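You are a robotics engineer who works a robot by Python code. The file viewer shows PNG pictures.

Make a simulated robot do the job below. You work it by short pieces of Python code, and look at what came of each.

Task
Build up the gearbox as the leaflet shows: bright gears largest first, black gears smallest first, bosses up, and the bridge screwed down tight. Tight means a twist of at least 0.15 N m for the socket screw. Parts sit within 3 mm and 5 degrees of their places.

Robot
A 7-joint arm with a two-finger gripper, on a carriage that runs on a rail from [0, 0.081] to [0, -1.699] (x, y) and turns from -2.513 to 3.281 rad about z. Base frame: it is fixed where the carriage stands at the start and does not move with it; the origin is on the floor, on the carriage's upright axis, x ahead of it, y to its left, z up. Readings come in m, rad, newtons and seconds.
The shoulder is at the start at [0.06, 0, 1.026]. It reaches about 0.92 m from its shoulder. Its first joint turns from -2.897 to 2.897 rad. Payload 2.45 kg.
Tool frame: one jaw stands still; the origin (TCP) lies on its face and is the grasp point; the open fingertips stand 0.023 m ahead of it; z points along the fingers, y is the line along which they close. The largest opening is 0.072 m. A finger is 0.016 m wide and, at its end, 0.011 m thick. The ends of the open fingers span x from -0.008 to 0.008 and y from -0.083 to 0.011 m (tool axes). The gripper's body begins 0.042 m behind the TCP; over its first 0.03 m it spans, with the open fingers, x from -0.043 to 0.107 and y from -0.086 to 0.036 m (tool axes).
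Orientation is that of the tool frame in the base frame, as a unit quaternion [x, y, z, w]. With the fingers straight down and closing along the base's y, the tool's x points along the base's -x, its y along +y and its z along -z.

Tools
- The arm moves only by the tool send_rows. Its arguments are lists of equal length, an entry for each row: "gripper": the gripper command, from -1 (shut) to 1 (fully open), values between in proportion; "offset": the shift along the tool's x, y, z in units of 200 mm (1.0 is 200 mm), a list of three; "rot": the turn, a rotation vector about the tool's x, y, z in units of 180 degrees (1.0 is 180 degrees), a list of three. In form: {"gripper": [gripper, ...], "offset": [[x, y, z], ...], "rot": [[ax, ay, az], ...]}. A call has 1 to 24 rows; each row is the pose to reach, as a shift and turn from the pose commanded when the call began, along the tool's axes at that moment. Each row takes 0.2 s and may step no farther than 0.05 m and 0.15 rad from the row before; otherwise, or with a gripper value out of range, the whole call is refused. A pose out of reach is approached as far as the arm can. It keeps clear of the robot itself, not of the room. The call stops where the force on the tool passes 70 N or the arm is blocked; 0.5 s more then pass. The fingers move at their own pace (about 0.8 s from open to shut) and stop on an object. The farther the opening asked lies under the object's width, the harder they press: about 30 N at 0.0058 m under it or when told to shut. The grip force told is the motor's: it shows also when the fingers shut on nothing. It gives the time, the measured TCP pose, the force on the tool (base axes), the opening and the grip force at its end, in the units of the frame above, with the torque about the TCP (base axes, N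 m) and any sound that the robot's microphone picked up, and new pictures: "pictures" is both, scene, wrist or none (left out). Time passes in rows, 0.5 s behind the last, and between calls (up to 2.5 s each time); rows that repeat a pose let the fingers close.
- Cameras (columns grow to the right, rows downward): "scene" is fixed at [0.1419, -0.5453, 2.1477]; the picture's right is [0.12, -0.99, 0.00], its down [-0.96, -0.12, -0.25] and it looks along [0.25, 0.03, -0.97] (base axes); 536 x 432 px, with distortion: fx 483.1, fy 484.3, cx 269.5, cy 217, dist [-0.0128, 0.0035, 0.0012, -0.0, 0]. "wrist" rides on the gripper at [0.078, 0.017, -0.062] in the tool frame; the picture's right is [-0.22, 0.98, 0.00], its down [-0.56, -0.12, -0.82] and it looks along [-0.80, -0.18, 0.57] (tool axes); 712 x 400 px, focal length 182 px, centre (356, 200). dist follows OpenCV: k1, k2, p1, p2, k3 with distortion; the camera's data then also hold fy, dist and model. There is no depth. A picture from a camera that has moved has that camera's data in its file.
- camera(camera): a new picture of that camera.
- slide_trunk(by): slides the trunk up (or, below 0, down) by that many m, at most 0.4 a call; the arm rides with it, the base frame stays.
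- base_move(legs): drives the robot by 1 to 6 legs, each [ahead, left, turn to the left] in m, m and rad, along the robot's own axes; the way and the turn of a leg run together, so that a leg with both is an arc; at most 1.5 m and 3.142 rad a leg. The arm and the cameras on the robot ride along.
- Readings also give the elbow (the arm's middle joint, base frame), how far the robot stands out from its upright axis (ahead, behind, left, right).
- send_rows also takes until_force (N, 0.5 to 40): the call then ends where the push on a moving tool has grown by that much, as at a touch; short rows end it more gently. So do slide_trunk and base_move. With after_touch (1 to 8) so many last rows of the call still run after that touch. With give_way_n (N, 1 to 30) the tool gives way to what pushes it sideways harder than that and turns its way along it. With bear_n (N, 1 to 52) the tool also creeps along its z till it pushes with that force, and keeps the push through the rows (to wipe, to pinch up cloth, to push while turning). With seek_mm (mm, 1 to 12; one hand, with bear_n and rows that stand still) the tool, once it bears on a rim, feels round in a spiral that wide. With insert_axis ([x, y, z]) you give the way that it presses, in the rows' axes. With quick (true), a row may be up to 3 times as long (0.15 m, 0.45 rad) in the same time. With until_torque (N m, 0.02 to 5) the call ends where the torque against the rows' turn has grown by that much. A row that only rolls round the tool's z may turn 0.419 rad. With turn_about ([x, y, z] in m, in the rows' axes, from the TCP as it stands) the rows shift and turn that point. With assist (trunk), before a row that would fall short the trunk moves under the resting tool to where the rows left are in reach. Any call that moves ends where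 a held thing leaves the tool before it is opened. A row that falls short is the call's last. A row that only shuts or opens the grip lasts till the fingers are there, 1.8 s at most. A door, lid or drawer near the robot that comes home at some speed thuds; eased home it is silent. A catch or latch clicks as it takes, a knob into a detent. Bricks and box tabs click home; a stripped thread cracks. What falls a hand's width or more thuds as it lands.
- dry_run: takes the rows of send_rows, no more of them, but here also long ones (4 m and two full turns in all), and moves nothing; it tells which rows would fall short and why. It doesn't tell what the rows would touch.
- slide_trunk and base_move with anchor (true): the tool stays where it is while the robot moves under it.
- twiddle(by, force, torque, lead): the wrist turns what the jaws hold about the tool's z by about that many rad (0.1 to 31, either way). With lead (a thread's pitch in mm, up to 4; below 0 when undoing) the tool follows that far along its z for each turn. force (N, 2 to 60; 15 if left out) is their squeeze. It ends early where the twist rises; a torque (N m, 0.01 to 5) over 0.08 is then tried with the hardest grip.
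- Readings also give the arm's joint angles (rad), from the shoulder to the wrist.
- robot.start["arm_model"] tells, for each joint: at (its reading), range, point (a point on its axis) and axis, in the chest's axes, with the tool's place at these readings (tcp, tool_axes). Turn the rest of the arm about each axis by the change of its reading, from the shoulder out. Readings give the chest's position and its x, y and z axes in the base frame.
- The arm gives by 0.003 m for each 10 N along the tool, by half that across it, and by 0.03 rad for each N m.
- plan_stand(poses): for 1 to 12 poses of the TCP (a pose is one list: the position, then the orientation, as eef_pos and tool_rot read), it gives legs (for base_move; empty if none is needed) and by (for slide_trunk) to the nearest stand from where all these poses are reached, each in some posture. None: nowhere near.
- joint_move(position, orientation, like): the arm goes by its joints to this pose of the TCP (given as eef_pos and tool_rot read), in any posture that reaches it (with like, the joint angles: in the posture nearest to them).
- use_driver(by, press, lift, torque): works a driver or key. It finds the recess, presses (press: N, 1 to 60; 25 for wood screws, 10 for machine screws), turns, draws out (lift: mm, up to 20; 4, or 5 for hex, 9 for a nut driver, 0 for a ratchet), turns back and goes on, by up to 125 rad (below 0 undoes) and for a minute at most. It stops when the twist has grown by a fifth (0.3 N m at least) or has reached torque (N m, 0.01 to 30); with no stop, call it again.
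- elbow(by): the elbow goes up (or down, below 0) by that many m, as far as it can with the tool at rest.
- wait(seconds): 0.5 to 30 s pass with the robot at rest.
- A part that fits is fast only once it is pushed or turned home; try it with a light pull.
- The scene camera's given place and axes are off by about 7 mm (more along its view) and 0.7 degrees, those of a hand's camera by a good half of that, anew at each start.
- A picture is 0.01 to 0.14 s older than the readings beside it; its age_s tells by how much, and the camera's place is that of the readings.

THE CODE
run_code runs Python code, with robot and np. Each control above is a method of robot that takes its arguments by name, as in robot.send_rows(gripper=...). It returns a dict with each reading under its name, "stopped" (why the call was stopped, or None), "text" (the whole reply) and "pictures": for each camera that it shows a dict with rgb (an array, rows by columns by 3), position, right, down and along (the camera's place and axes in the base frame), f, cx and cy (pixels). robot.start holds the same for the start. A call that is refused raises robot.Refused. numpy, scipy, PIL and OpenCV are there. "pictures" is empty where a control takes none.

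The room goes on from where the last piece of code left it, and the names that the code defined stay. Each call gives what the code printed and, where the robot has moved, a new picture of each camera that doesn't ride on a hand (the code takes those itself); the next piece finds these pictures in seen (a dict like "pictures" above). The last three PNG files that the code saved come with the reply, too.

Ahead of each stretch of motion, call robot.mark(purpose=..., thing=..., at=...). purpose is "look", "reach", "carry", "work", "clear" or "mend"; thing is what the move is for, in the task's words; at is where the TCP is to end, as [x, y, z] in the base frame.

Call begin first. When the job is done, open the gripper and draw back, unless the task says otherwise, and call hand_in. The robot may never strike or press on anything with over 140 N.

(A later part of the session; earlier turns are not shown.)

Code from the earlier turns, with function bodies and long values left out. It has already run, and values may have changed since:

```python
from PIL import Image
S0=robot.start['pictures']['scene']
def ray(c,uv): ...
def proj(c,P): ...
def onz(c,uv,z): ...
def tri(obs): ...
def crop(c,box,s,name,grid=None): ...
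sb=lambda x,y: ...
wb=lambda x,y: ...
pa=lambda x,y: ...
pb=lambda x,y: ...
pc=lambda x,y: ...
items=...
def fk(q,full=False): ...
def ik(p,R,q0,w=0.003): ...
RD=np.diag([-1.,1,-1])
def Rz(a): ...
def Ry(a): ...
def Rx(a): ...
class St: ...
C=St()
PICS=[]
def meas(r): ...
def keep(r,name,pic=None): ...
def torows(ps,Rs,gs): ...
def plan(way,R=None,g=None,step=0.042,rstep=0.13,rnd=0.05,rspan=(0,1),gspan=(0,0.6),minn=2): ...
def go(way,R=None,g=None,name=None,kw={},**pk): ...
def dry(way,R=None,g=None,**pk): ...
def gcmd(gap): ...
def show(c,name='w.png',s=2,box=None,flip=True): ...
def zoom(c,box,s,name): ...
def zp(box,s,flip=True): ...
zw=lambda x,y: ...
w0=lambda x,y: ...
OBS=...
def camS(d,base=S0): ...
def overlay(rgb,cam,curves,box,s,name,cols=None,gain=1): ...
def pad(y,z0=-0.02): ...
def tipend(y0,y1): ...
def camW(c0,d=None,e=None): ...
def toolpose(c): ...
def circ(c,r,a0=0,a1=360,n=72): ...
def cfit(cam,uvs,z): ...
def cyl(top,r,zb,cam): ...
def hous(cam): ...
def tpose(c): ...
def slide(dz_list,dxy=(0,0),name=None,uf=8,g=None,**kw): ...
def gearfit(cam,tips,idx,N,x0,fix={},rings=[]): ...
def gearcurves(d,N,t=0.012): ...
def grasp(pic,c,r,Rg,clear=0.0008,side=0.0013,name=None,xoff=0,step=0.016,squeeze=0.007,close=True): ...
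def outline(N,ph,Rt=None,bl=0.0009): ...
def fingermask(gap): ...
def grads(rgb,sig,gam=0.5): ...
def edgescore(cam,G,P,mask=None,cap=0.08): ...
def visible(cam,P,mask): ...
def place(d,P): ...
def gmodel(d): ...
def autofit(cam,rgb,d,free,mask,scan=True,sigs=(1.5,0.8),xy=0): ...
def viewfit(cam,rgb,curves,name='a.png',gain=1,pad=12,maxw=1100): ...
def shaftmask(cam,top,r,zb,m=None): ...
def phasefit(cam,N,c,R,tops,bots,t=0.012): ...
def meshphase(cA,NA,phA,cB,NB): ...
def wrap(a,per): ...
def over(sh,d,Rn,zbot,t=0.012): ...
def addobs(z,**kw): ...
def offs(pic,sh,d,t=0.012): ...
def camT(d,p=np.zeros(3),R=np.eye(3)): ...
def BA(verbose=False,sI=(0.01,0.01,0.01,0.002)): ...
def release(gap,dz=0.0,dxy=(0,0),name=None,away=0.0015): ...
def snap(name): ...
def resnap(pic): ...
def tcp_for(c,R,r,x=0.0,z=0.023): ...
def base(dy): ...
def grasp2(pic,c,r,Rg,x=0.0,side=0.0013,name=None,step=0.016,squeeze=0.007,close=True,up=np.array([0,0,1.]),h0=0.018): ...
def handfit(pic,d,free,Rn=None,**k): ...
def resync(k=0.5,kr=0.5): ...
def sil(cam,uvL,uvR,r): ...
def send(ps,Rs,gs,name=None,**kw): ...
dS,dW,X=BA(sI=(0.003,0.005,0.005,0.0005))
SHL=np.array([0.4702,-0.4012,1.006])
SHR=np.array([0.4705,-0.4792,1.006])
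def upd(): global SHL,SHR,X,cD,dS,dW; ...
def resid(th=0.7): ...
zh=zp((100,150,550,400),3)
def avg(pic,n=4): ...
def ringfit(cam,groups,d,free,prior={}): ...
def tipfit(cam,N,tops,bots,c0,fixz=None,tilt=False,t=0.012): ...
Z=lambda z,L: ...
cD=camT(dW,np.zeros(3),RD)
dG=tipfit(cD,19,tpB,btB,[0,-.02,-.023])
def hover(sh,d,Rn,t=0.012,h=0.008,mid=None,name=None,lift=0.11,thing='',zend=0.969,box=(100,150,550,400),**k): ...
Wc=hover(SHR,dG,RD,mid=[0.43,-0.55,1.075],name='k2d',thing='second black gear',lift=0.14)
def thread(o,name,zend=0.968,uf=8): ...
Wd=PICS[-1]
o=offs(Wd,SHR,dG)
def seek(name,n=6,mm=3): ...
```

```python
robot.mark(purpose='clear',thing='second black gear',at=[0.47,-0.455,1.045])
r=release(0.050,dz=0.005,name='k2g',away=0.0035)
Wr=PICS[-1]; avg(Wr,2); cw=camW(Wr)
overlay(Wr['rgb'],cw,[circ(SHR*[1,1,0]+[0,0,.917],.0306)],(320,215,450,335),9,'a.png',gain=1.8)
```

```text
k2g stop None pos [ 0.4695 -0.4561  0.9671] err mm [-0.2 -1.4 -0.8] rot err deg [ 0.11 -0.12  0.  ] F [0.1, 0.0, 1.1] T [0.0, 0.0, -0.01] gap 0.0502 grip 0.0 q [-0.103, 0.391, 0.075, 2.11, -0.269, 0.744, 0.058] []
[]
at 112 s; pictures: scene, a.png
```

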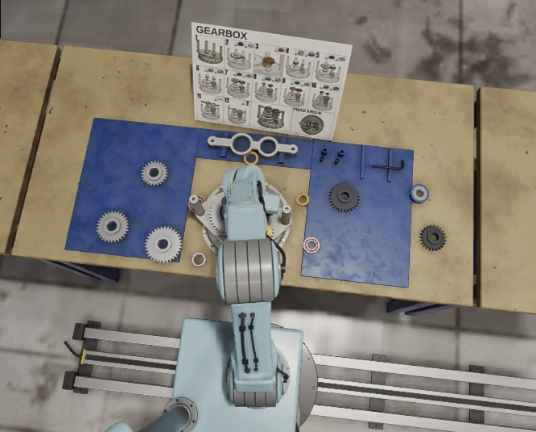

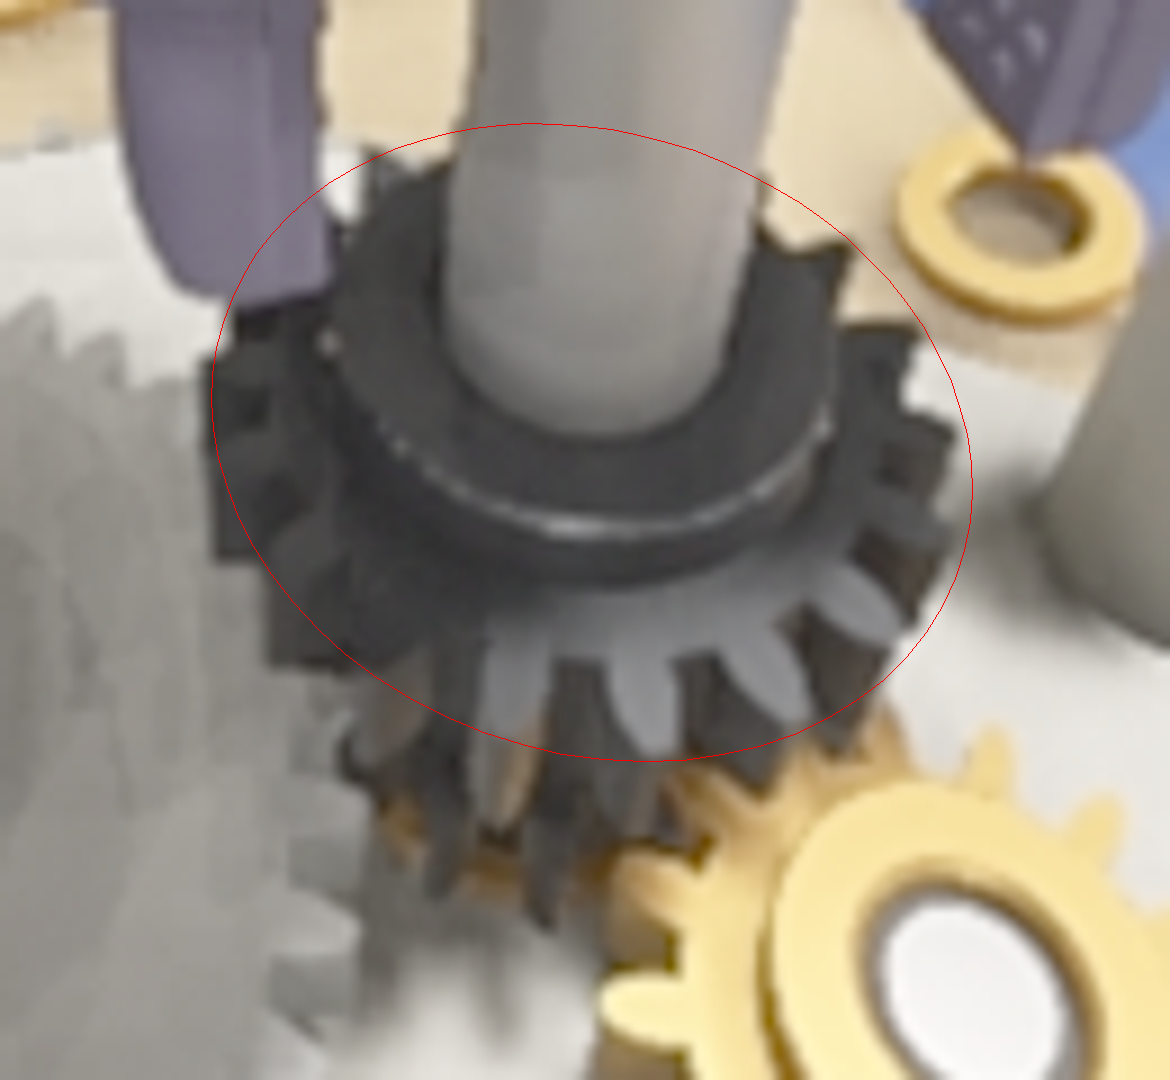

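```python
zk=zp((320,215,450,335),9)
dK2=tipfit(cw,19,Z(zk,[(366,148),(848,245),(915,328),(953,430),(944,534),(897,637),(801,720),(658,754),(500,737),(274,565),(214,470),(202,370)]),Z(zk,[(218,560),(272,665),(492,826),(757,792),(848,752)]),[.47,-.479,.917])
hv=np.array([0.3744,-0.2211+0.0226+0.003,0.897])
robot.mark(purpose='reach',thing='second bright gear',at=[float(hv[0]),float(hv[1]),0.862])
way=[C.p+[-0.004,0,0.095],[0.385,-0.25,1.03],hv+[0,0,0.04],hv]
r=go(way,RD,g=gcmd(0.058),rnd=0.035,rspan=(0.2,0.8),gspan=(0.3,0.7),name='b2a')
Wl=PICS[-1]; avg(Wl,2); show(Wl); cw=camW(Wl)
dG=autofit(cw,Wl['rgb'],dict(x=.3744,y=-.2211,z=.837,ph=0,N=33,R=.0516,hb=.007,rb=.0225),['x','y','z','ph'],fingermask(.058),scan=True,xy=1)
zq=viewfit(cw,Wl['rgb'],gmodel(dG))
```

```text
{'x': 0.4708, 'y': -0.4786, 'z': 0.9172, 'ph': 0.008, 'ax': 0.0, 'ay': -0.0, 'N': 19.0, 'R': 0.0306} rms 0.71
b2a stop None pos [ 0.3741 -0.1937  0.8964] err mm [-0.3  1.8 -0.6] rot err deg [ 0.    0.23 -0.23] F [-0.5, 0.1, -0.2] T [-0.02, 0.03, -0.01] gap 0.0579 grip 0.1 q [-0.67, 0.602, 0.171, 2.025, -0.34, 0.614, 0.822] []
{'x': 0.3739, 'y': -0.2197, 'z': 0.8367, 'ph': 0.0909, 'N': 33.0, 'R': 0.0516, 'hb': 0.007, 'rb': 0.0225}
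a.png (306, 207, 471, 359) 5
at 115 s; pictures: scene, w.png, a.png
```

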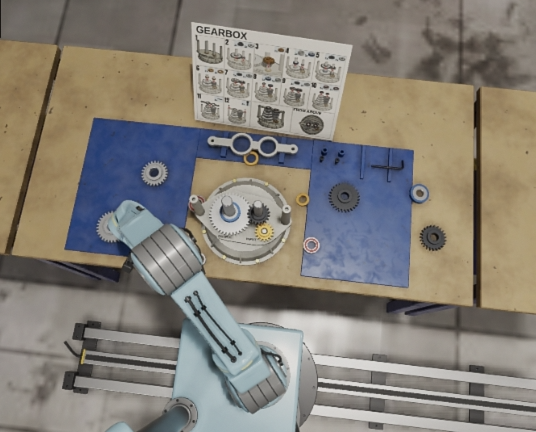

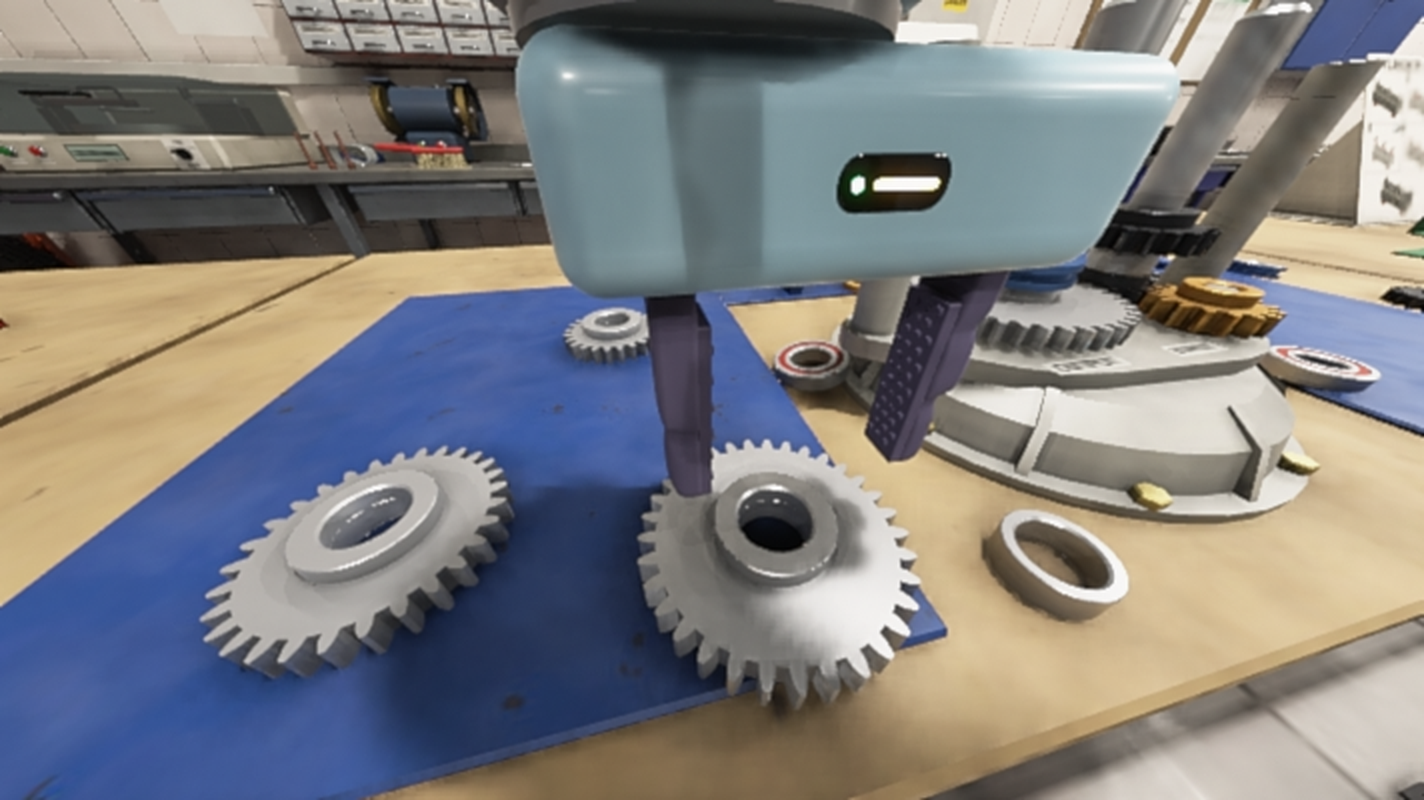

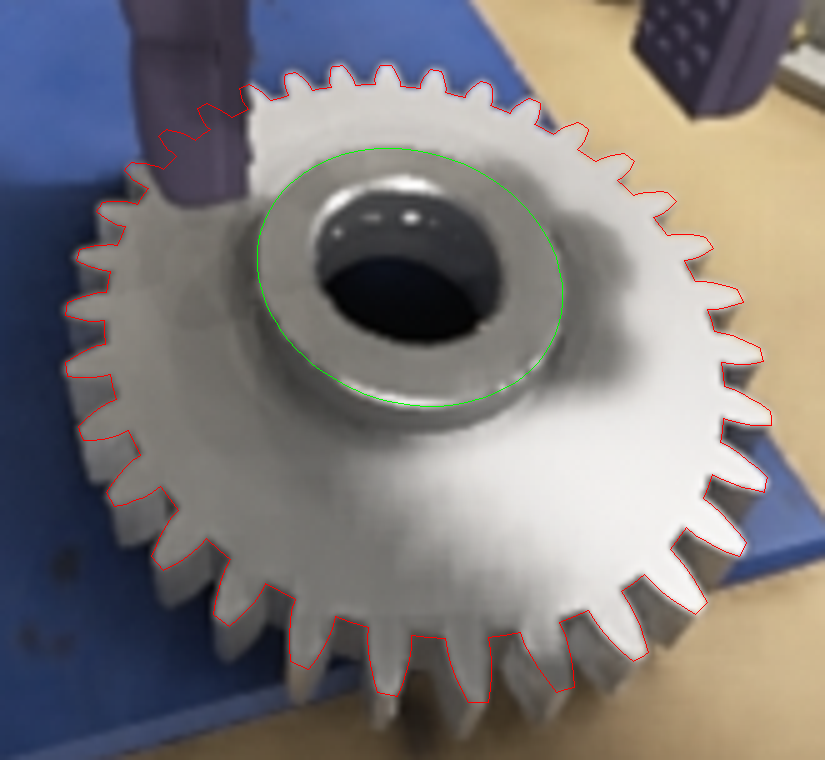

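```python
OBS['redL']=[('S',items['redL'][0])]; OBS['B3']=[('S',items['B3'][0])]; OBS['steelL']=[('S',items['steelL'][0])]
addobs(zw,redL=(811,356),B3=(366,515),steelL=(1062,553),B4=(612,320),bolt2=(1152,493),matL_nr=(946,629))
need=meshphase(SHR,19,dK2['ph'],SHL,33); dyaw=wrap(need-dG['ph'],2*np.pi/33); print(np.degrees(dyaw))
Rg=Rz(-np.degrees(dyaw))@RD
r=grasp2(Wl,[dG['x'],dG['y'],dG['z']+0.0022],0.0226,Rg,side=0.0016,name='b2b',h0=0.02,step=0.016,squeeze=0.012)
Wq=PICS[-1]; avg(Wq,2); upd(); resid(1.0)
dG=autofit(cD,Wq['rgb'],dict(x=0,y=-.0228,z=-.025,ph=0,N=33,R=.0516,hb=.007,rb=.0225,ax=0,ay=0),['x','y','z','ph','ax','ay'],fingermask(Wq['gap']),scan=True)
zq=viewfit(cD,Wq['rgb'],gmodel(dG)); print(wrap(need-dG['ph'],2*np.pi/33))
```

```text
5.400600825713367
b2b stop None pos [ 0.3777 -0.1982  0.8623] err mm [ 1.1 -0.7  0. ] rot err deg [ 0.24  0.22 -0.22] F [-0.3, -1.0, 0.0] T [0.13, -0.02, 0.01] gap 0.0456 grip 29.6 q [-0.695, 0.672, 0.127, 2.033, -0.302, 0.517, 0.918] []
scene [-0.0019 -0.0048  0.0117  0.0028  0.0018 -0.0119] -0.00019007647132038446 wrist [ 0.0006 -0.0012 -0.0002 -0.0041  0.0006 -0.0094 -0.0006  0.0002 -0.0021 -0.0001  0.0008] [0.0006 0.0005 0.0008 0.0014 0.0021 0.0011 0.002  0.003  0.0038 0.0004] rms 0.7321518484900325 cost 107.22145865188176
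{'shR': array([ 0.4705, -0.4797,  1.0058]), 'shL': array([ 0.4694, -0.4012,  1.0066]), 'postL': array([ 0.4704, -0.3153,  0.9904]), 'postR': array([ 0.4702, -0.5518,  0.9902])} [ 0.47   -0.4015  1.0062] [ 0.4699 -0.4795  1.0062]
matL_in [ 0.6438 -0.2705  0.823 ] [(33, [1.2, 0.4])]
pin [ 0.4308 -0.4989  0.8906] [(31, [-0.1, -1.1])]
{'x': -0.0012, 'y': -0.0233, 'z': -0.0259, 'ph': 0.1862, 'N': 33.0, 'R': 0.0516, 'hb': 0.007, 'rb': 0.0225, 'ax': -0.0008, 'ay': -0.0127}
a.png (296, 179, 490, 336) 5
-0.0010420452457289703
at 117 s; pictures: scene, a.png
```

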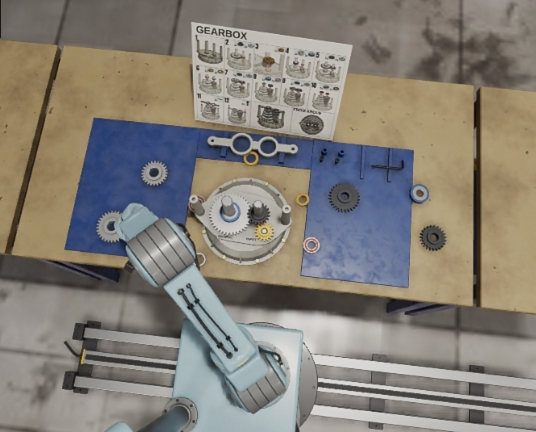

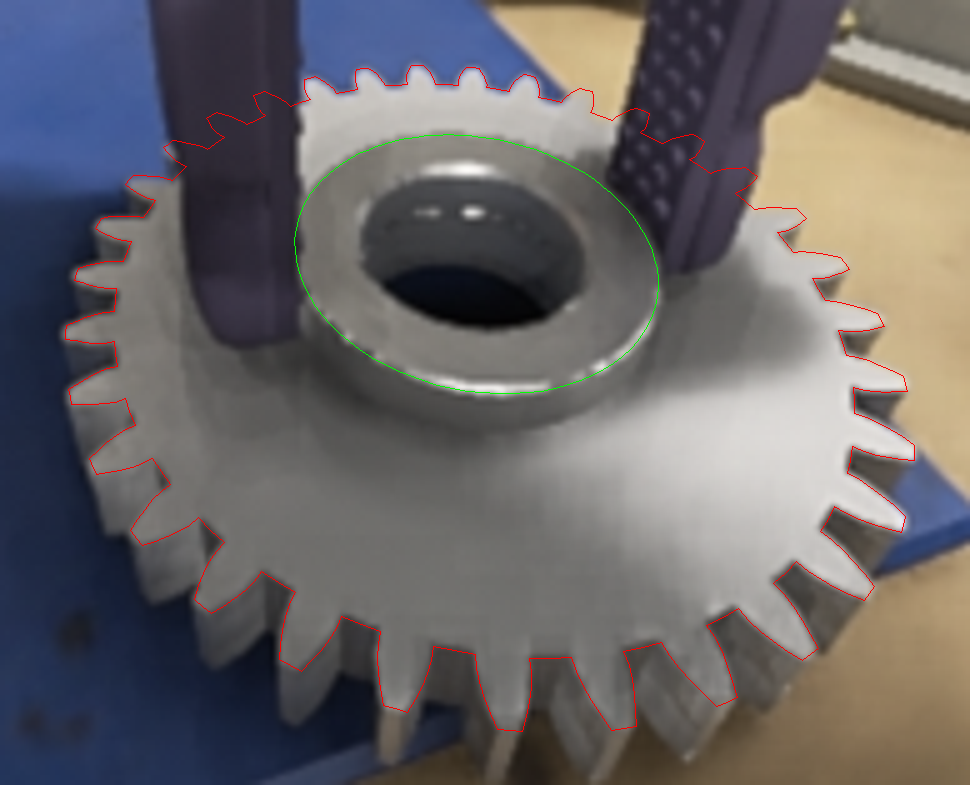

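```python
BIAS=np.array([0,0.0005,0])
Wc=hover(SHL+BIAS,dG,RD,h=0.010,name='b2c',thing='second bright gear',lift=0.215,box=(150,150,600,400),rspan=(0.1,0.7))
dG=autofit(cD,Wc['rgb'],dG,['x','y','z','ph','ax','ay'],fingermask(Wc['gap']),scan=False)
```

```text
b2c stop None pos [ 0.4732 -0.3796  1.0533] err mm [ 2.1 -1.9 -0.8] rot err deg [0.23 0.11 0.  ] F [0.1, -0.7, -7.0] T [0.15, 0.01, -0.02] gap 0.0456 grip 30.4 q [-0.253, 0.302, 0.093, 1.923, -0.318, 1.077, 0.073] []
{'x': -0.0012, 'y': -0.0234, 'z': -0.026, 'ph': 0.1825, 'N': 33.0, 'R': 0.0516, 'hb': 0.007, 'rb': 0.0225, 'ax': -0.0042, 'ay': -0.0066}
at 120 s; pictures: scene, a.png
```

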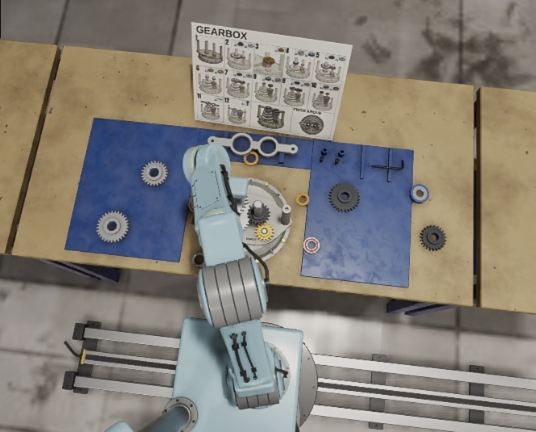

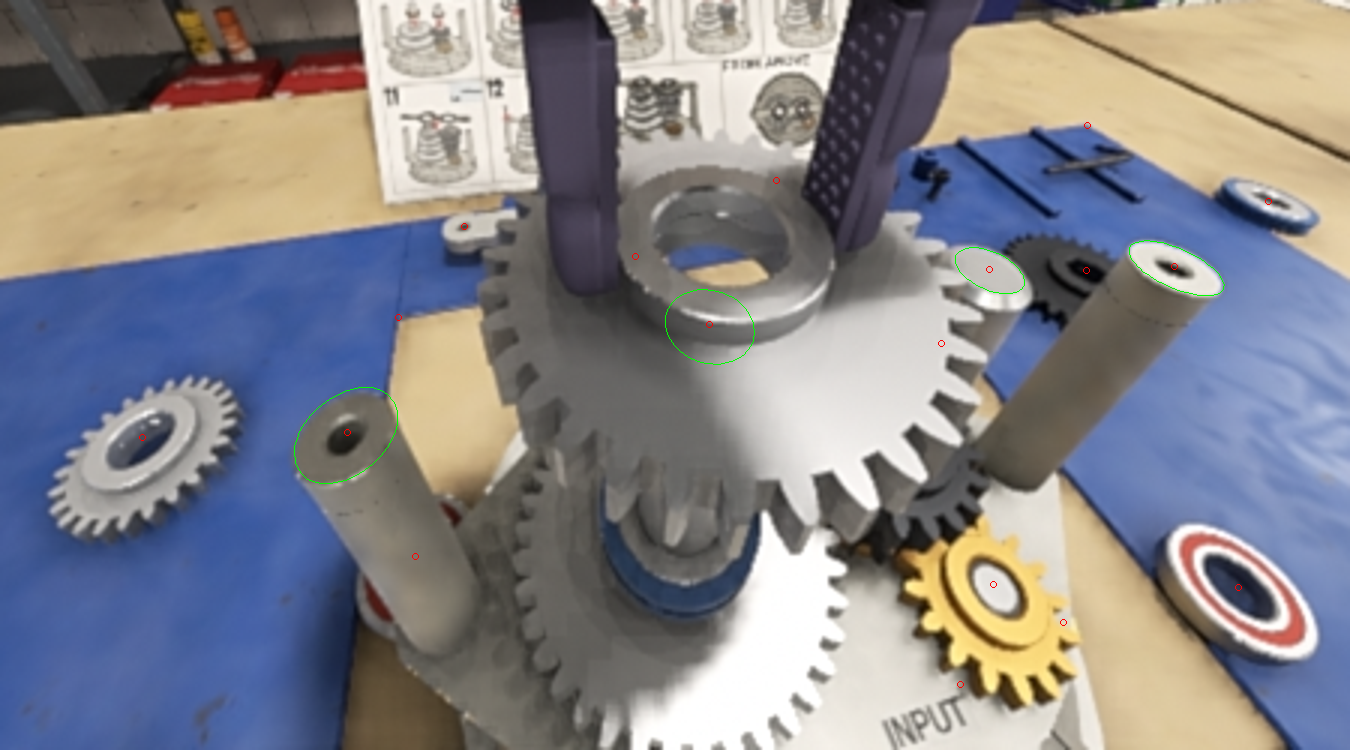

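```python
zhL=zp((150,150,600,400),3)
addobs(zhL,postL=(345,436),postR=(1174,268),shR=(989,269),pin=(995,585),redR=(1240,589),B4=(140,440),matL_in=(397,319),brL=(464,227),blueR=(1269,202))
upd(); resid(1.0)
o=offs(Wc,SHL+[0.0002,0.0004,0],dG)
assert np.abs(o[:2]).max()<0.003
r=thread(o,'b2d',zend=0.970)
show(PICS[-1])
```

```text
scene [-0.0016 -0.005   0.0118  0.003   0.0021 -0.0119] -0.0001858062266787215 wrist [ 0.0006 -0.0012 -0.0002 -0.0042  0.0003 -0.0094 -0.0005  0.0004 -0.002  -0.0001  0.0008] [0.0006 0.0005 0.0008 0.0013 0.002  0.0011 0.002  0.0029 0.0038 0.0004] rms 0.7305937610850008 cost 111.79606146652696
{'shR': array([ 0.4705, -0.4797,  1.0059]), 'shL': array([ 0.4694, -0.4011,  1.0065]), 'postL': array([ 0.4703, -0.3152,  0.9904]), 'postR': array([ 0.4703, -0.5519,  0.9901])} [ 0.47   -0.4014  1.0062] [ 0.47   -0.4794  1.0062]
matL_in [ 0.6437 -0.2703  0.8231] [(33, [1.3, 0.4])]
pin [ 0.4308 -0.4989  0.8907] [(31, [-0.1, -1.1])]
part underside [ 0.4717 -0.4022  1.0153] shaft [ 0.4702 -0.401   1.0062] shift mm [-1.5  1.2 -9.1] e [ 0.0004 -0.0004 -0.0001  0.0003 -0.0007 -0.001 ]
b2d stop stopped in row 13: the force on the tool changed by as much as was asked; the commanded pose now lies on the row's line, as far along as the tool got pos [ 0.4711 -0.3777  0.9861] err mm [ 1.5 -1.2 16.1] rot err deg [ 0.11 -0.   -0.11] F [3.6, -2.5, -7.7] T [0.15, -0.07, 0.1] gap 0.0456 grip 30.0 q [-0.269, 0.396, 0.084, 2.021, -0.271, 0.846, 0.169] ["stopped in row 13: the force on the tool changed by as much as was asked; the commanded pose now lies on the row's line, as far along as the tool got"]
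at 124 s; pictures: scene, w.png
```

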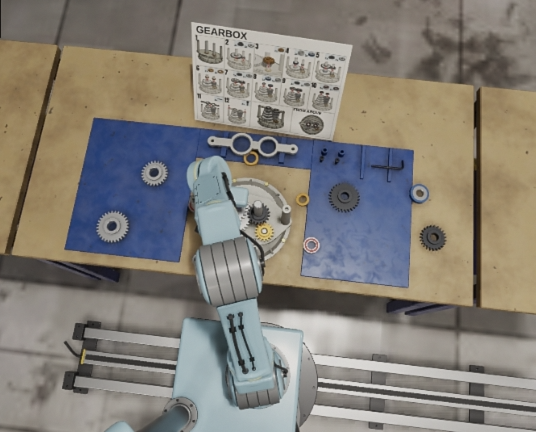

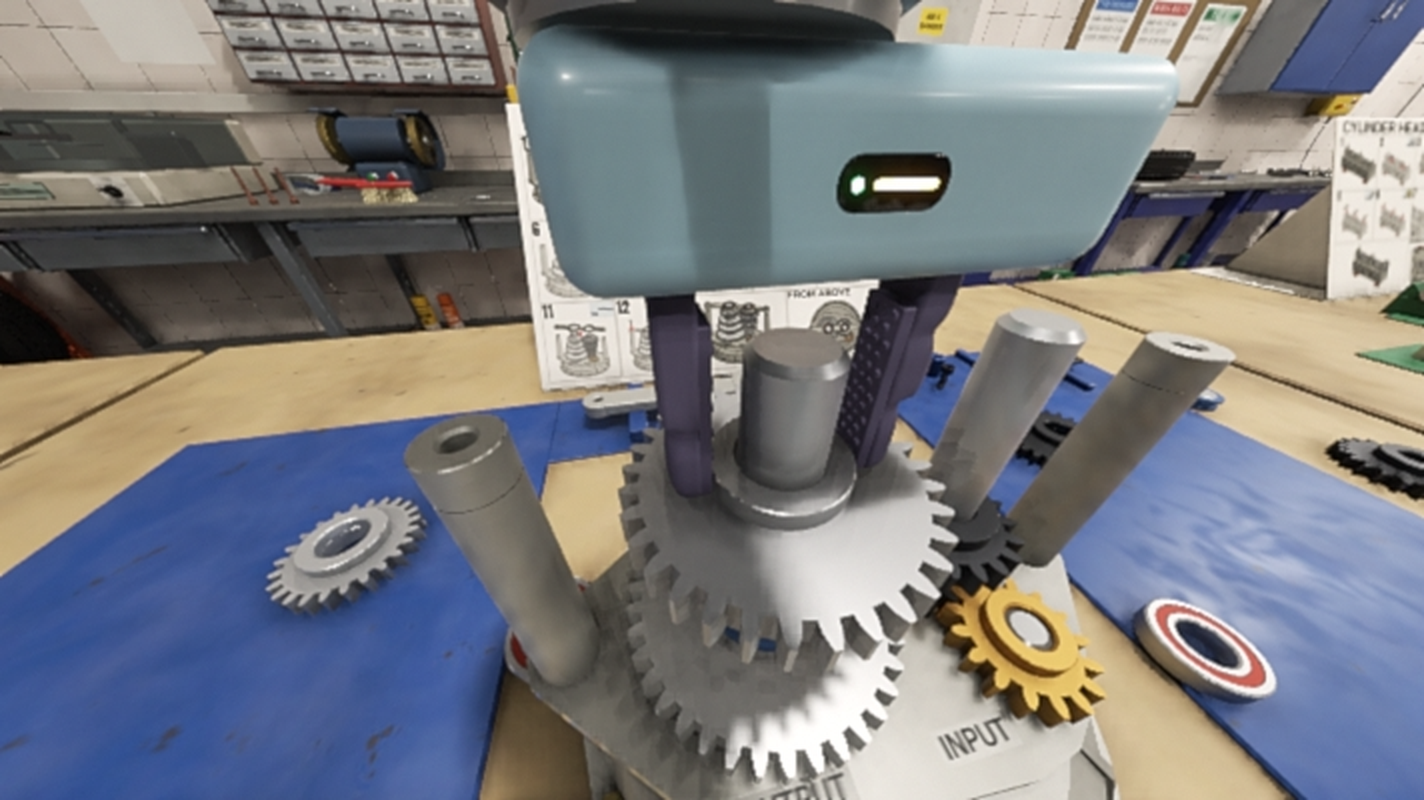

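```python
D=C.p[2]-0.9692
r=slide([D*0.3,D*0.7,D],dxy=(0.0007,-0.0004),uf=12)
if r['stopped'] is None:
    robot.mark(purpose='clear',thing='second bright gear',at=[0.47,-0.374,1.045])
    r=release(0.056,name='b2e',away=0.003)
    Wr=PICS[-1]; avg(Wr,2); cw=camW(Wr)
    mk=shaftmask(cw,SHL,.014,.924,fingermask(.056))
    dB2=autofit(cw,Wr['rgb'],dict(x=.470,y=-.4013,z=.917,ph=0,N=33,R=.0516,hb=.007,rb=.0225),['x','y','z','ph'],mk,scan=True)
    overlay(Wr['rgb'],cw,gmodel(dB2),(280,190,540,390),5,'a.png',gain=1.3)
```

```text
None stop None pos [ 0.4719 -0.3779  0.9708] err mm [ 1.6 -1.   1.6] rot err deg [ 0.11 -0.   -0.11] F [2.1, 0.2, -6.8] T [0.15, -0.05, 0.08] gap 0.0456 grip 29.2 q [-0.269, 0.424, 0.082, 2.039, -0.258, 0.789, 0.187] []
b2e stop None pos [ 0.4687 -0.375   0.9697] err mm [-1.6 -1.1  0.5] rot err deg [ 0.11 -0.   -0.11] F [0.6, -0.4, -0.1] T [-0.03, 0.01, 0.01] gap 0.0558 grip 0.0 q [-0.278, 0.424, 0.084, 2.039, -0.26, 0.791, 0.195] []
[]
{'x': 0.4698, 'y': -0.401, 'z': 0.9186, 'ph': 0.169, 'N': 33.0, 'R': 0.0516, 'hb': 0.007, 'rb': 0.0225}
at 126 s; pictures: scene, a.png
```

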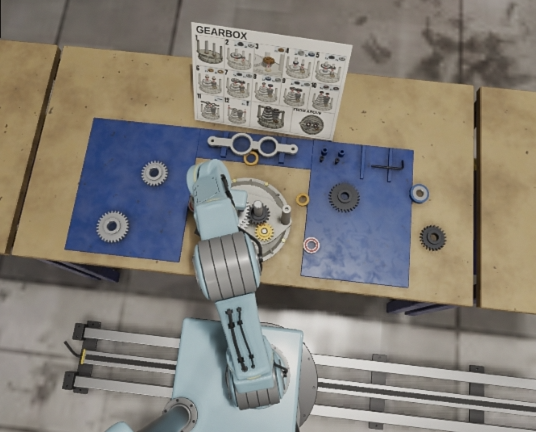

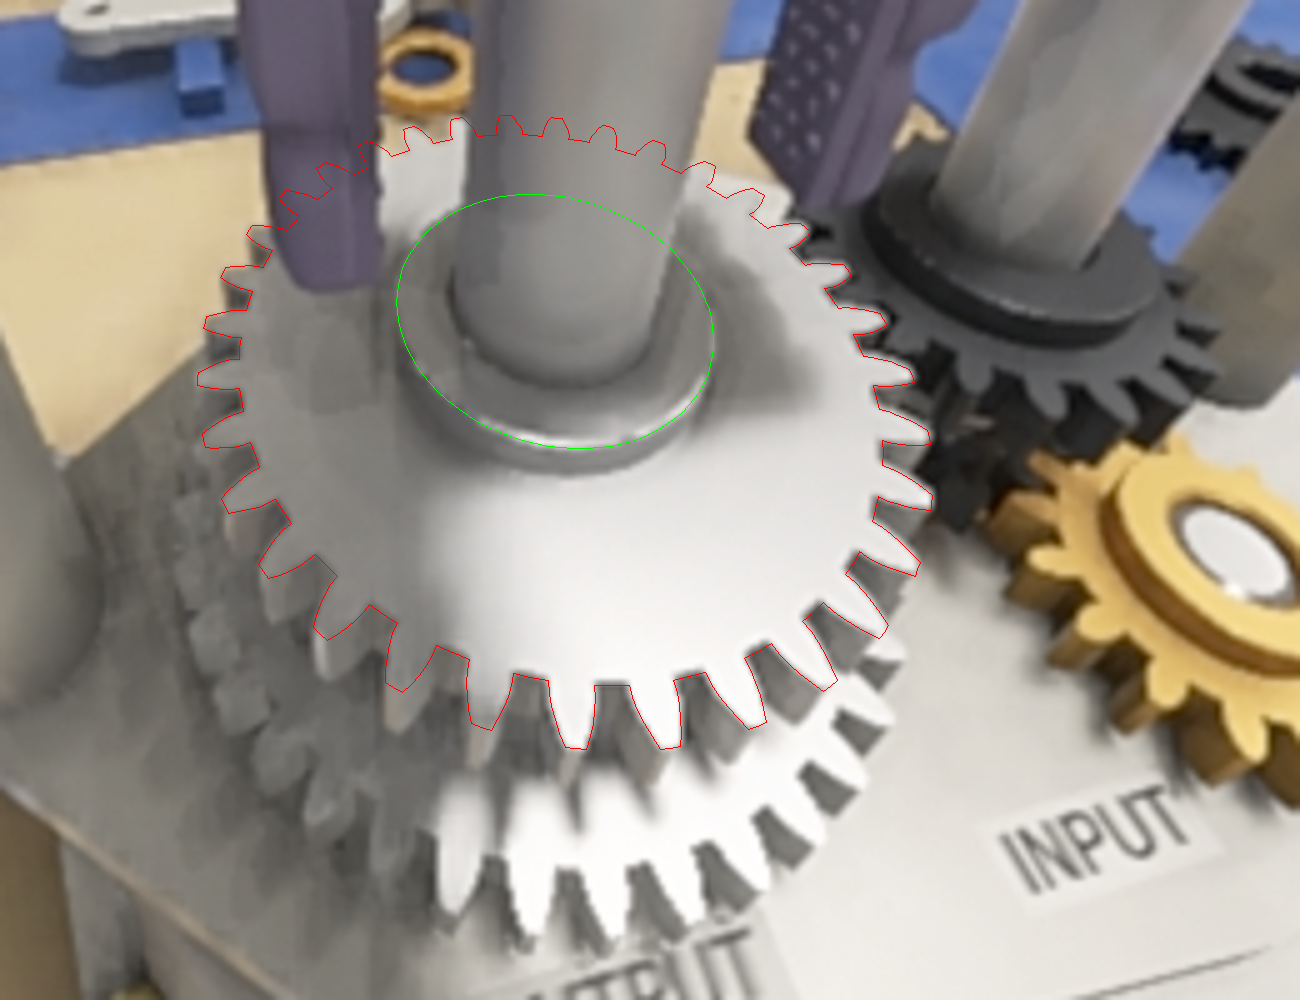

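```python
byname={p['name']:p for p in PICS}
def multi(names,P,half,s,name,curves=lambda c:[],gain=1):
    tiles=[]
    for n in names:
        c=camW(byname[n]) if n!='S' else {**camS(dS),'rgb':S0['rgb']}
        uv=proj(c,P)[0]; uv=np.array([711,399])-uv if n!='S' else uv
        box=tuple(int(x) for x in(round(uv[0])-half[0],round(uv[1])-half[1],round(uv[0])+half[0],round(uv[1])+half[1]))
        overlay(c['rgb'],c,curves(c),box,s,'t.png',gain=gain); tiles.append(np.array(Image.open('t.png'))); print(n,box)
    import os; os.remove('t.png')
    rows=[np.concatenate(tiles[i:i+2],1) for i in range(0,len(tiles),2)]
    Image.fromarray(np.concatenate(rows,0)).save(name)
print(X['brassL'],X['brassR'],X['brL'],X['brR'])
bl=X['brassL']; br=X['brassR']
multi(['k1g','k2g','sr8','S'],bl+[0.02,0,0.005],(40,28),9,'a.png',lambda c:[circ(bl,.0205),circ([.6915,-.402,.85],.03),circ([.692,-.480,.85],.027)])
multi(['k2g','k1f','k2a','S'],br,(24,18),14,'b.png',lambda c:[circ(br,.018),circ(br-[0,0,.006],.018)])
```

```text
[ 0.6597 -0.4324  0.8273] [ 0.5494 -0.5952  0.829 ] [ 0.6905 -0.316   0.8511] [ 0.6919 -0.5523  0.8506]
k1g (276, 173, 356, 229)
k2g (277, 172, 357, 228)
sr8 (284, 233, 364, 289)
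S (211, 123, 291, 179)
k2g (409, 220, 457, 256)
k1f (395, 252, 443, 288)
k2a (210, 157, 258, 193)
S (278, 181, 326, 217)
at 126 s; pictures: a.png, b.png
```

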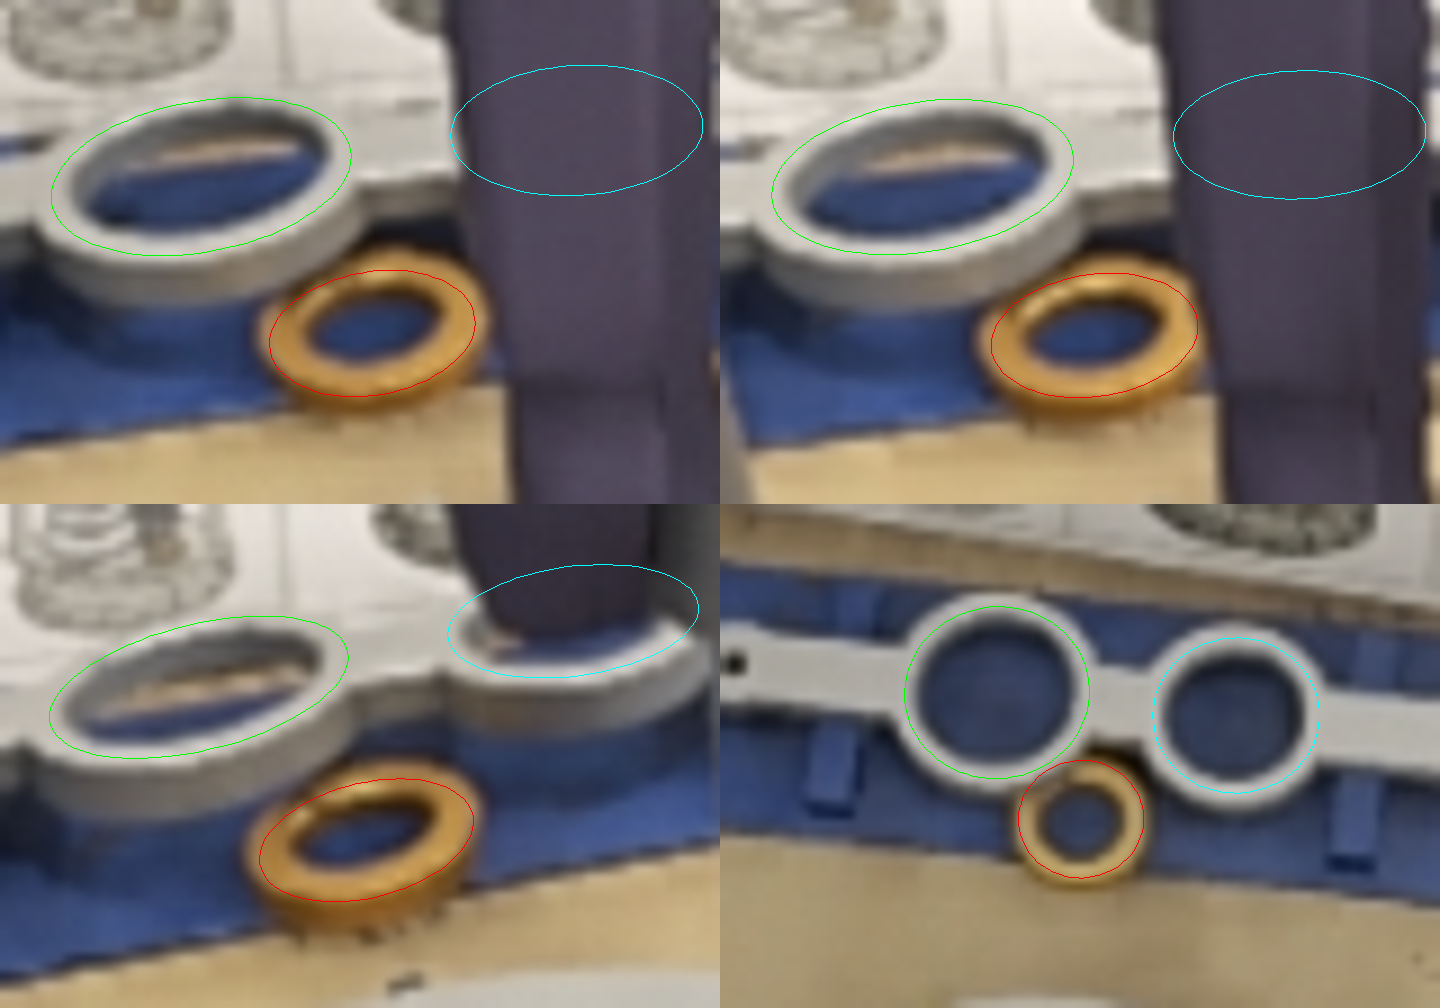

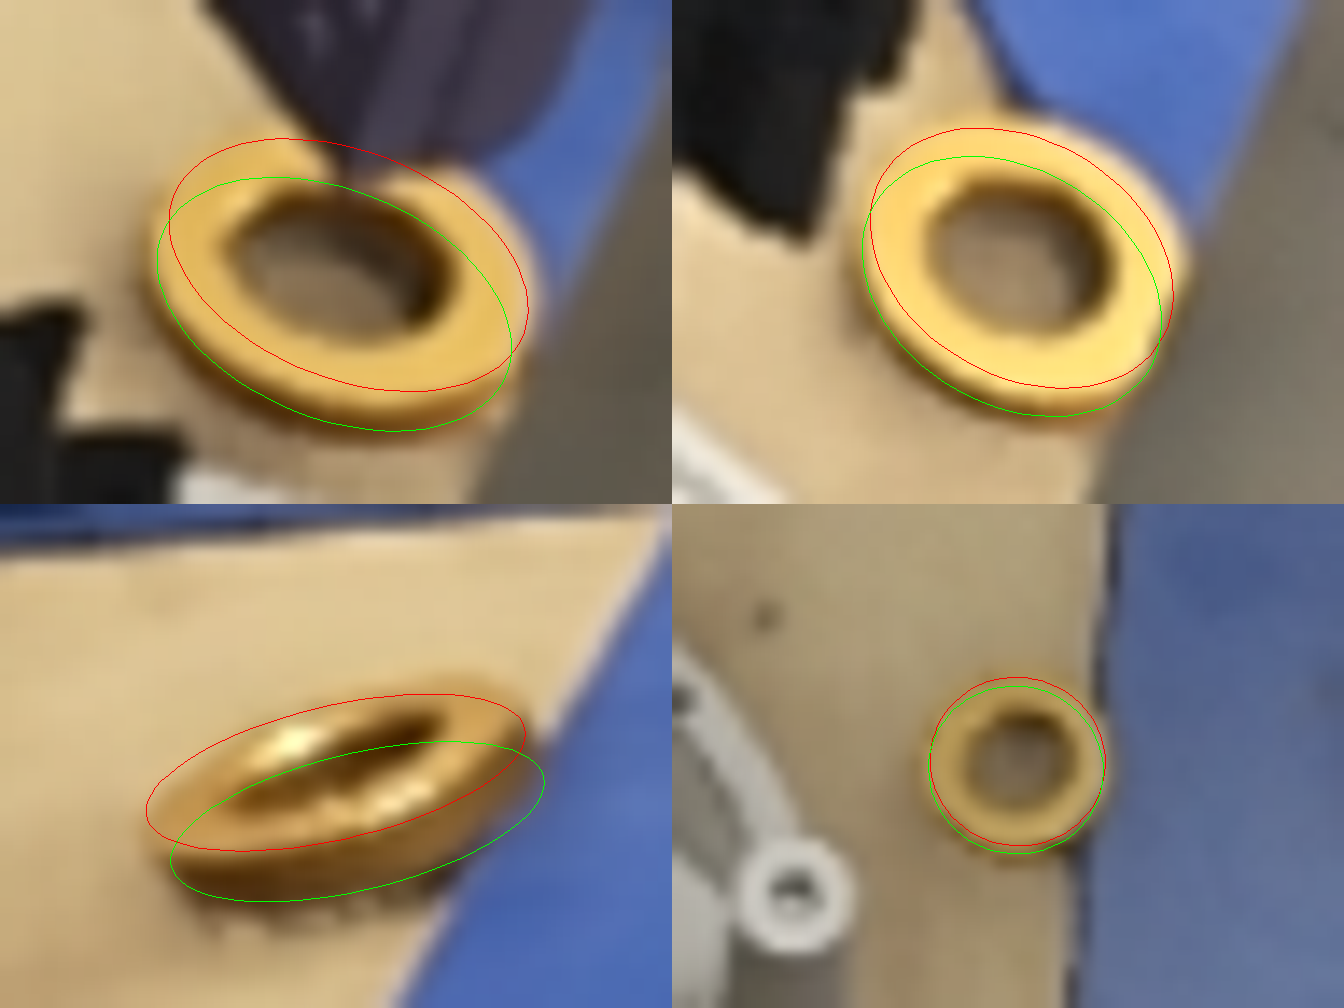

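```python
hv=np.array([0.642,-0.4324+0.0245,0.888]); Rg=Rz(5)@RD
robot.mark(purpose='reach',thing='brass washer for the output shaft',at=[0.650,-0.409,0.850])
way=[C.p+[0,0,0.085],[0.60,-0.395,1.06],[0.645,-0.406,1.02],hv]
dry(way,Rg)
r=go(way,Rg,g=gcmd(0.0495),rnd=0.035,rspan=(0.25,0.8),gspan=(0.3,0.7),name='wl1')
Wl=PICS[-1]; avg(Wl,2); show(Wl); zoom(Wl,(270,170,510,330),6,'a.png')
```

```text
11 every row is in reach
wl1 stop None pos [ 0.6428 -0.4089  0.8867] err mm [ 0.8 -1.  -1.3] rot err deg [0.22 0.24 0.16] F [0.4, -0.2, 0.6] T [0.0, -0.02, 0.01] gap 0.0494 grip 0.1 q [-0.14, 0.86, 0.075, 1.463, -0.325, 0.962, -0.101] []
at 128 s; pictures: scene, w.png, a.png
```

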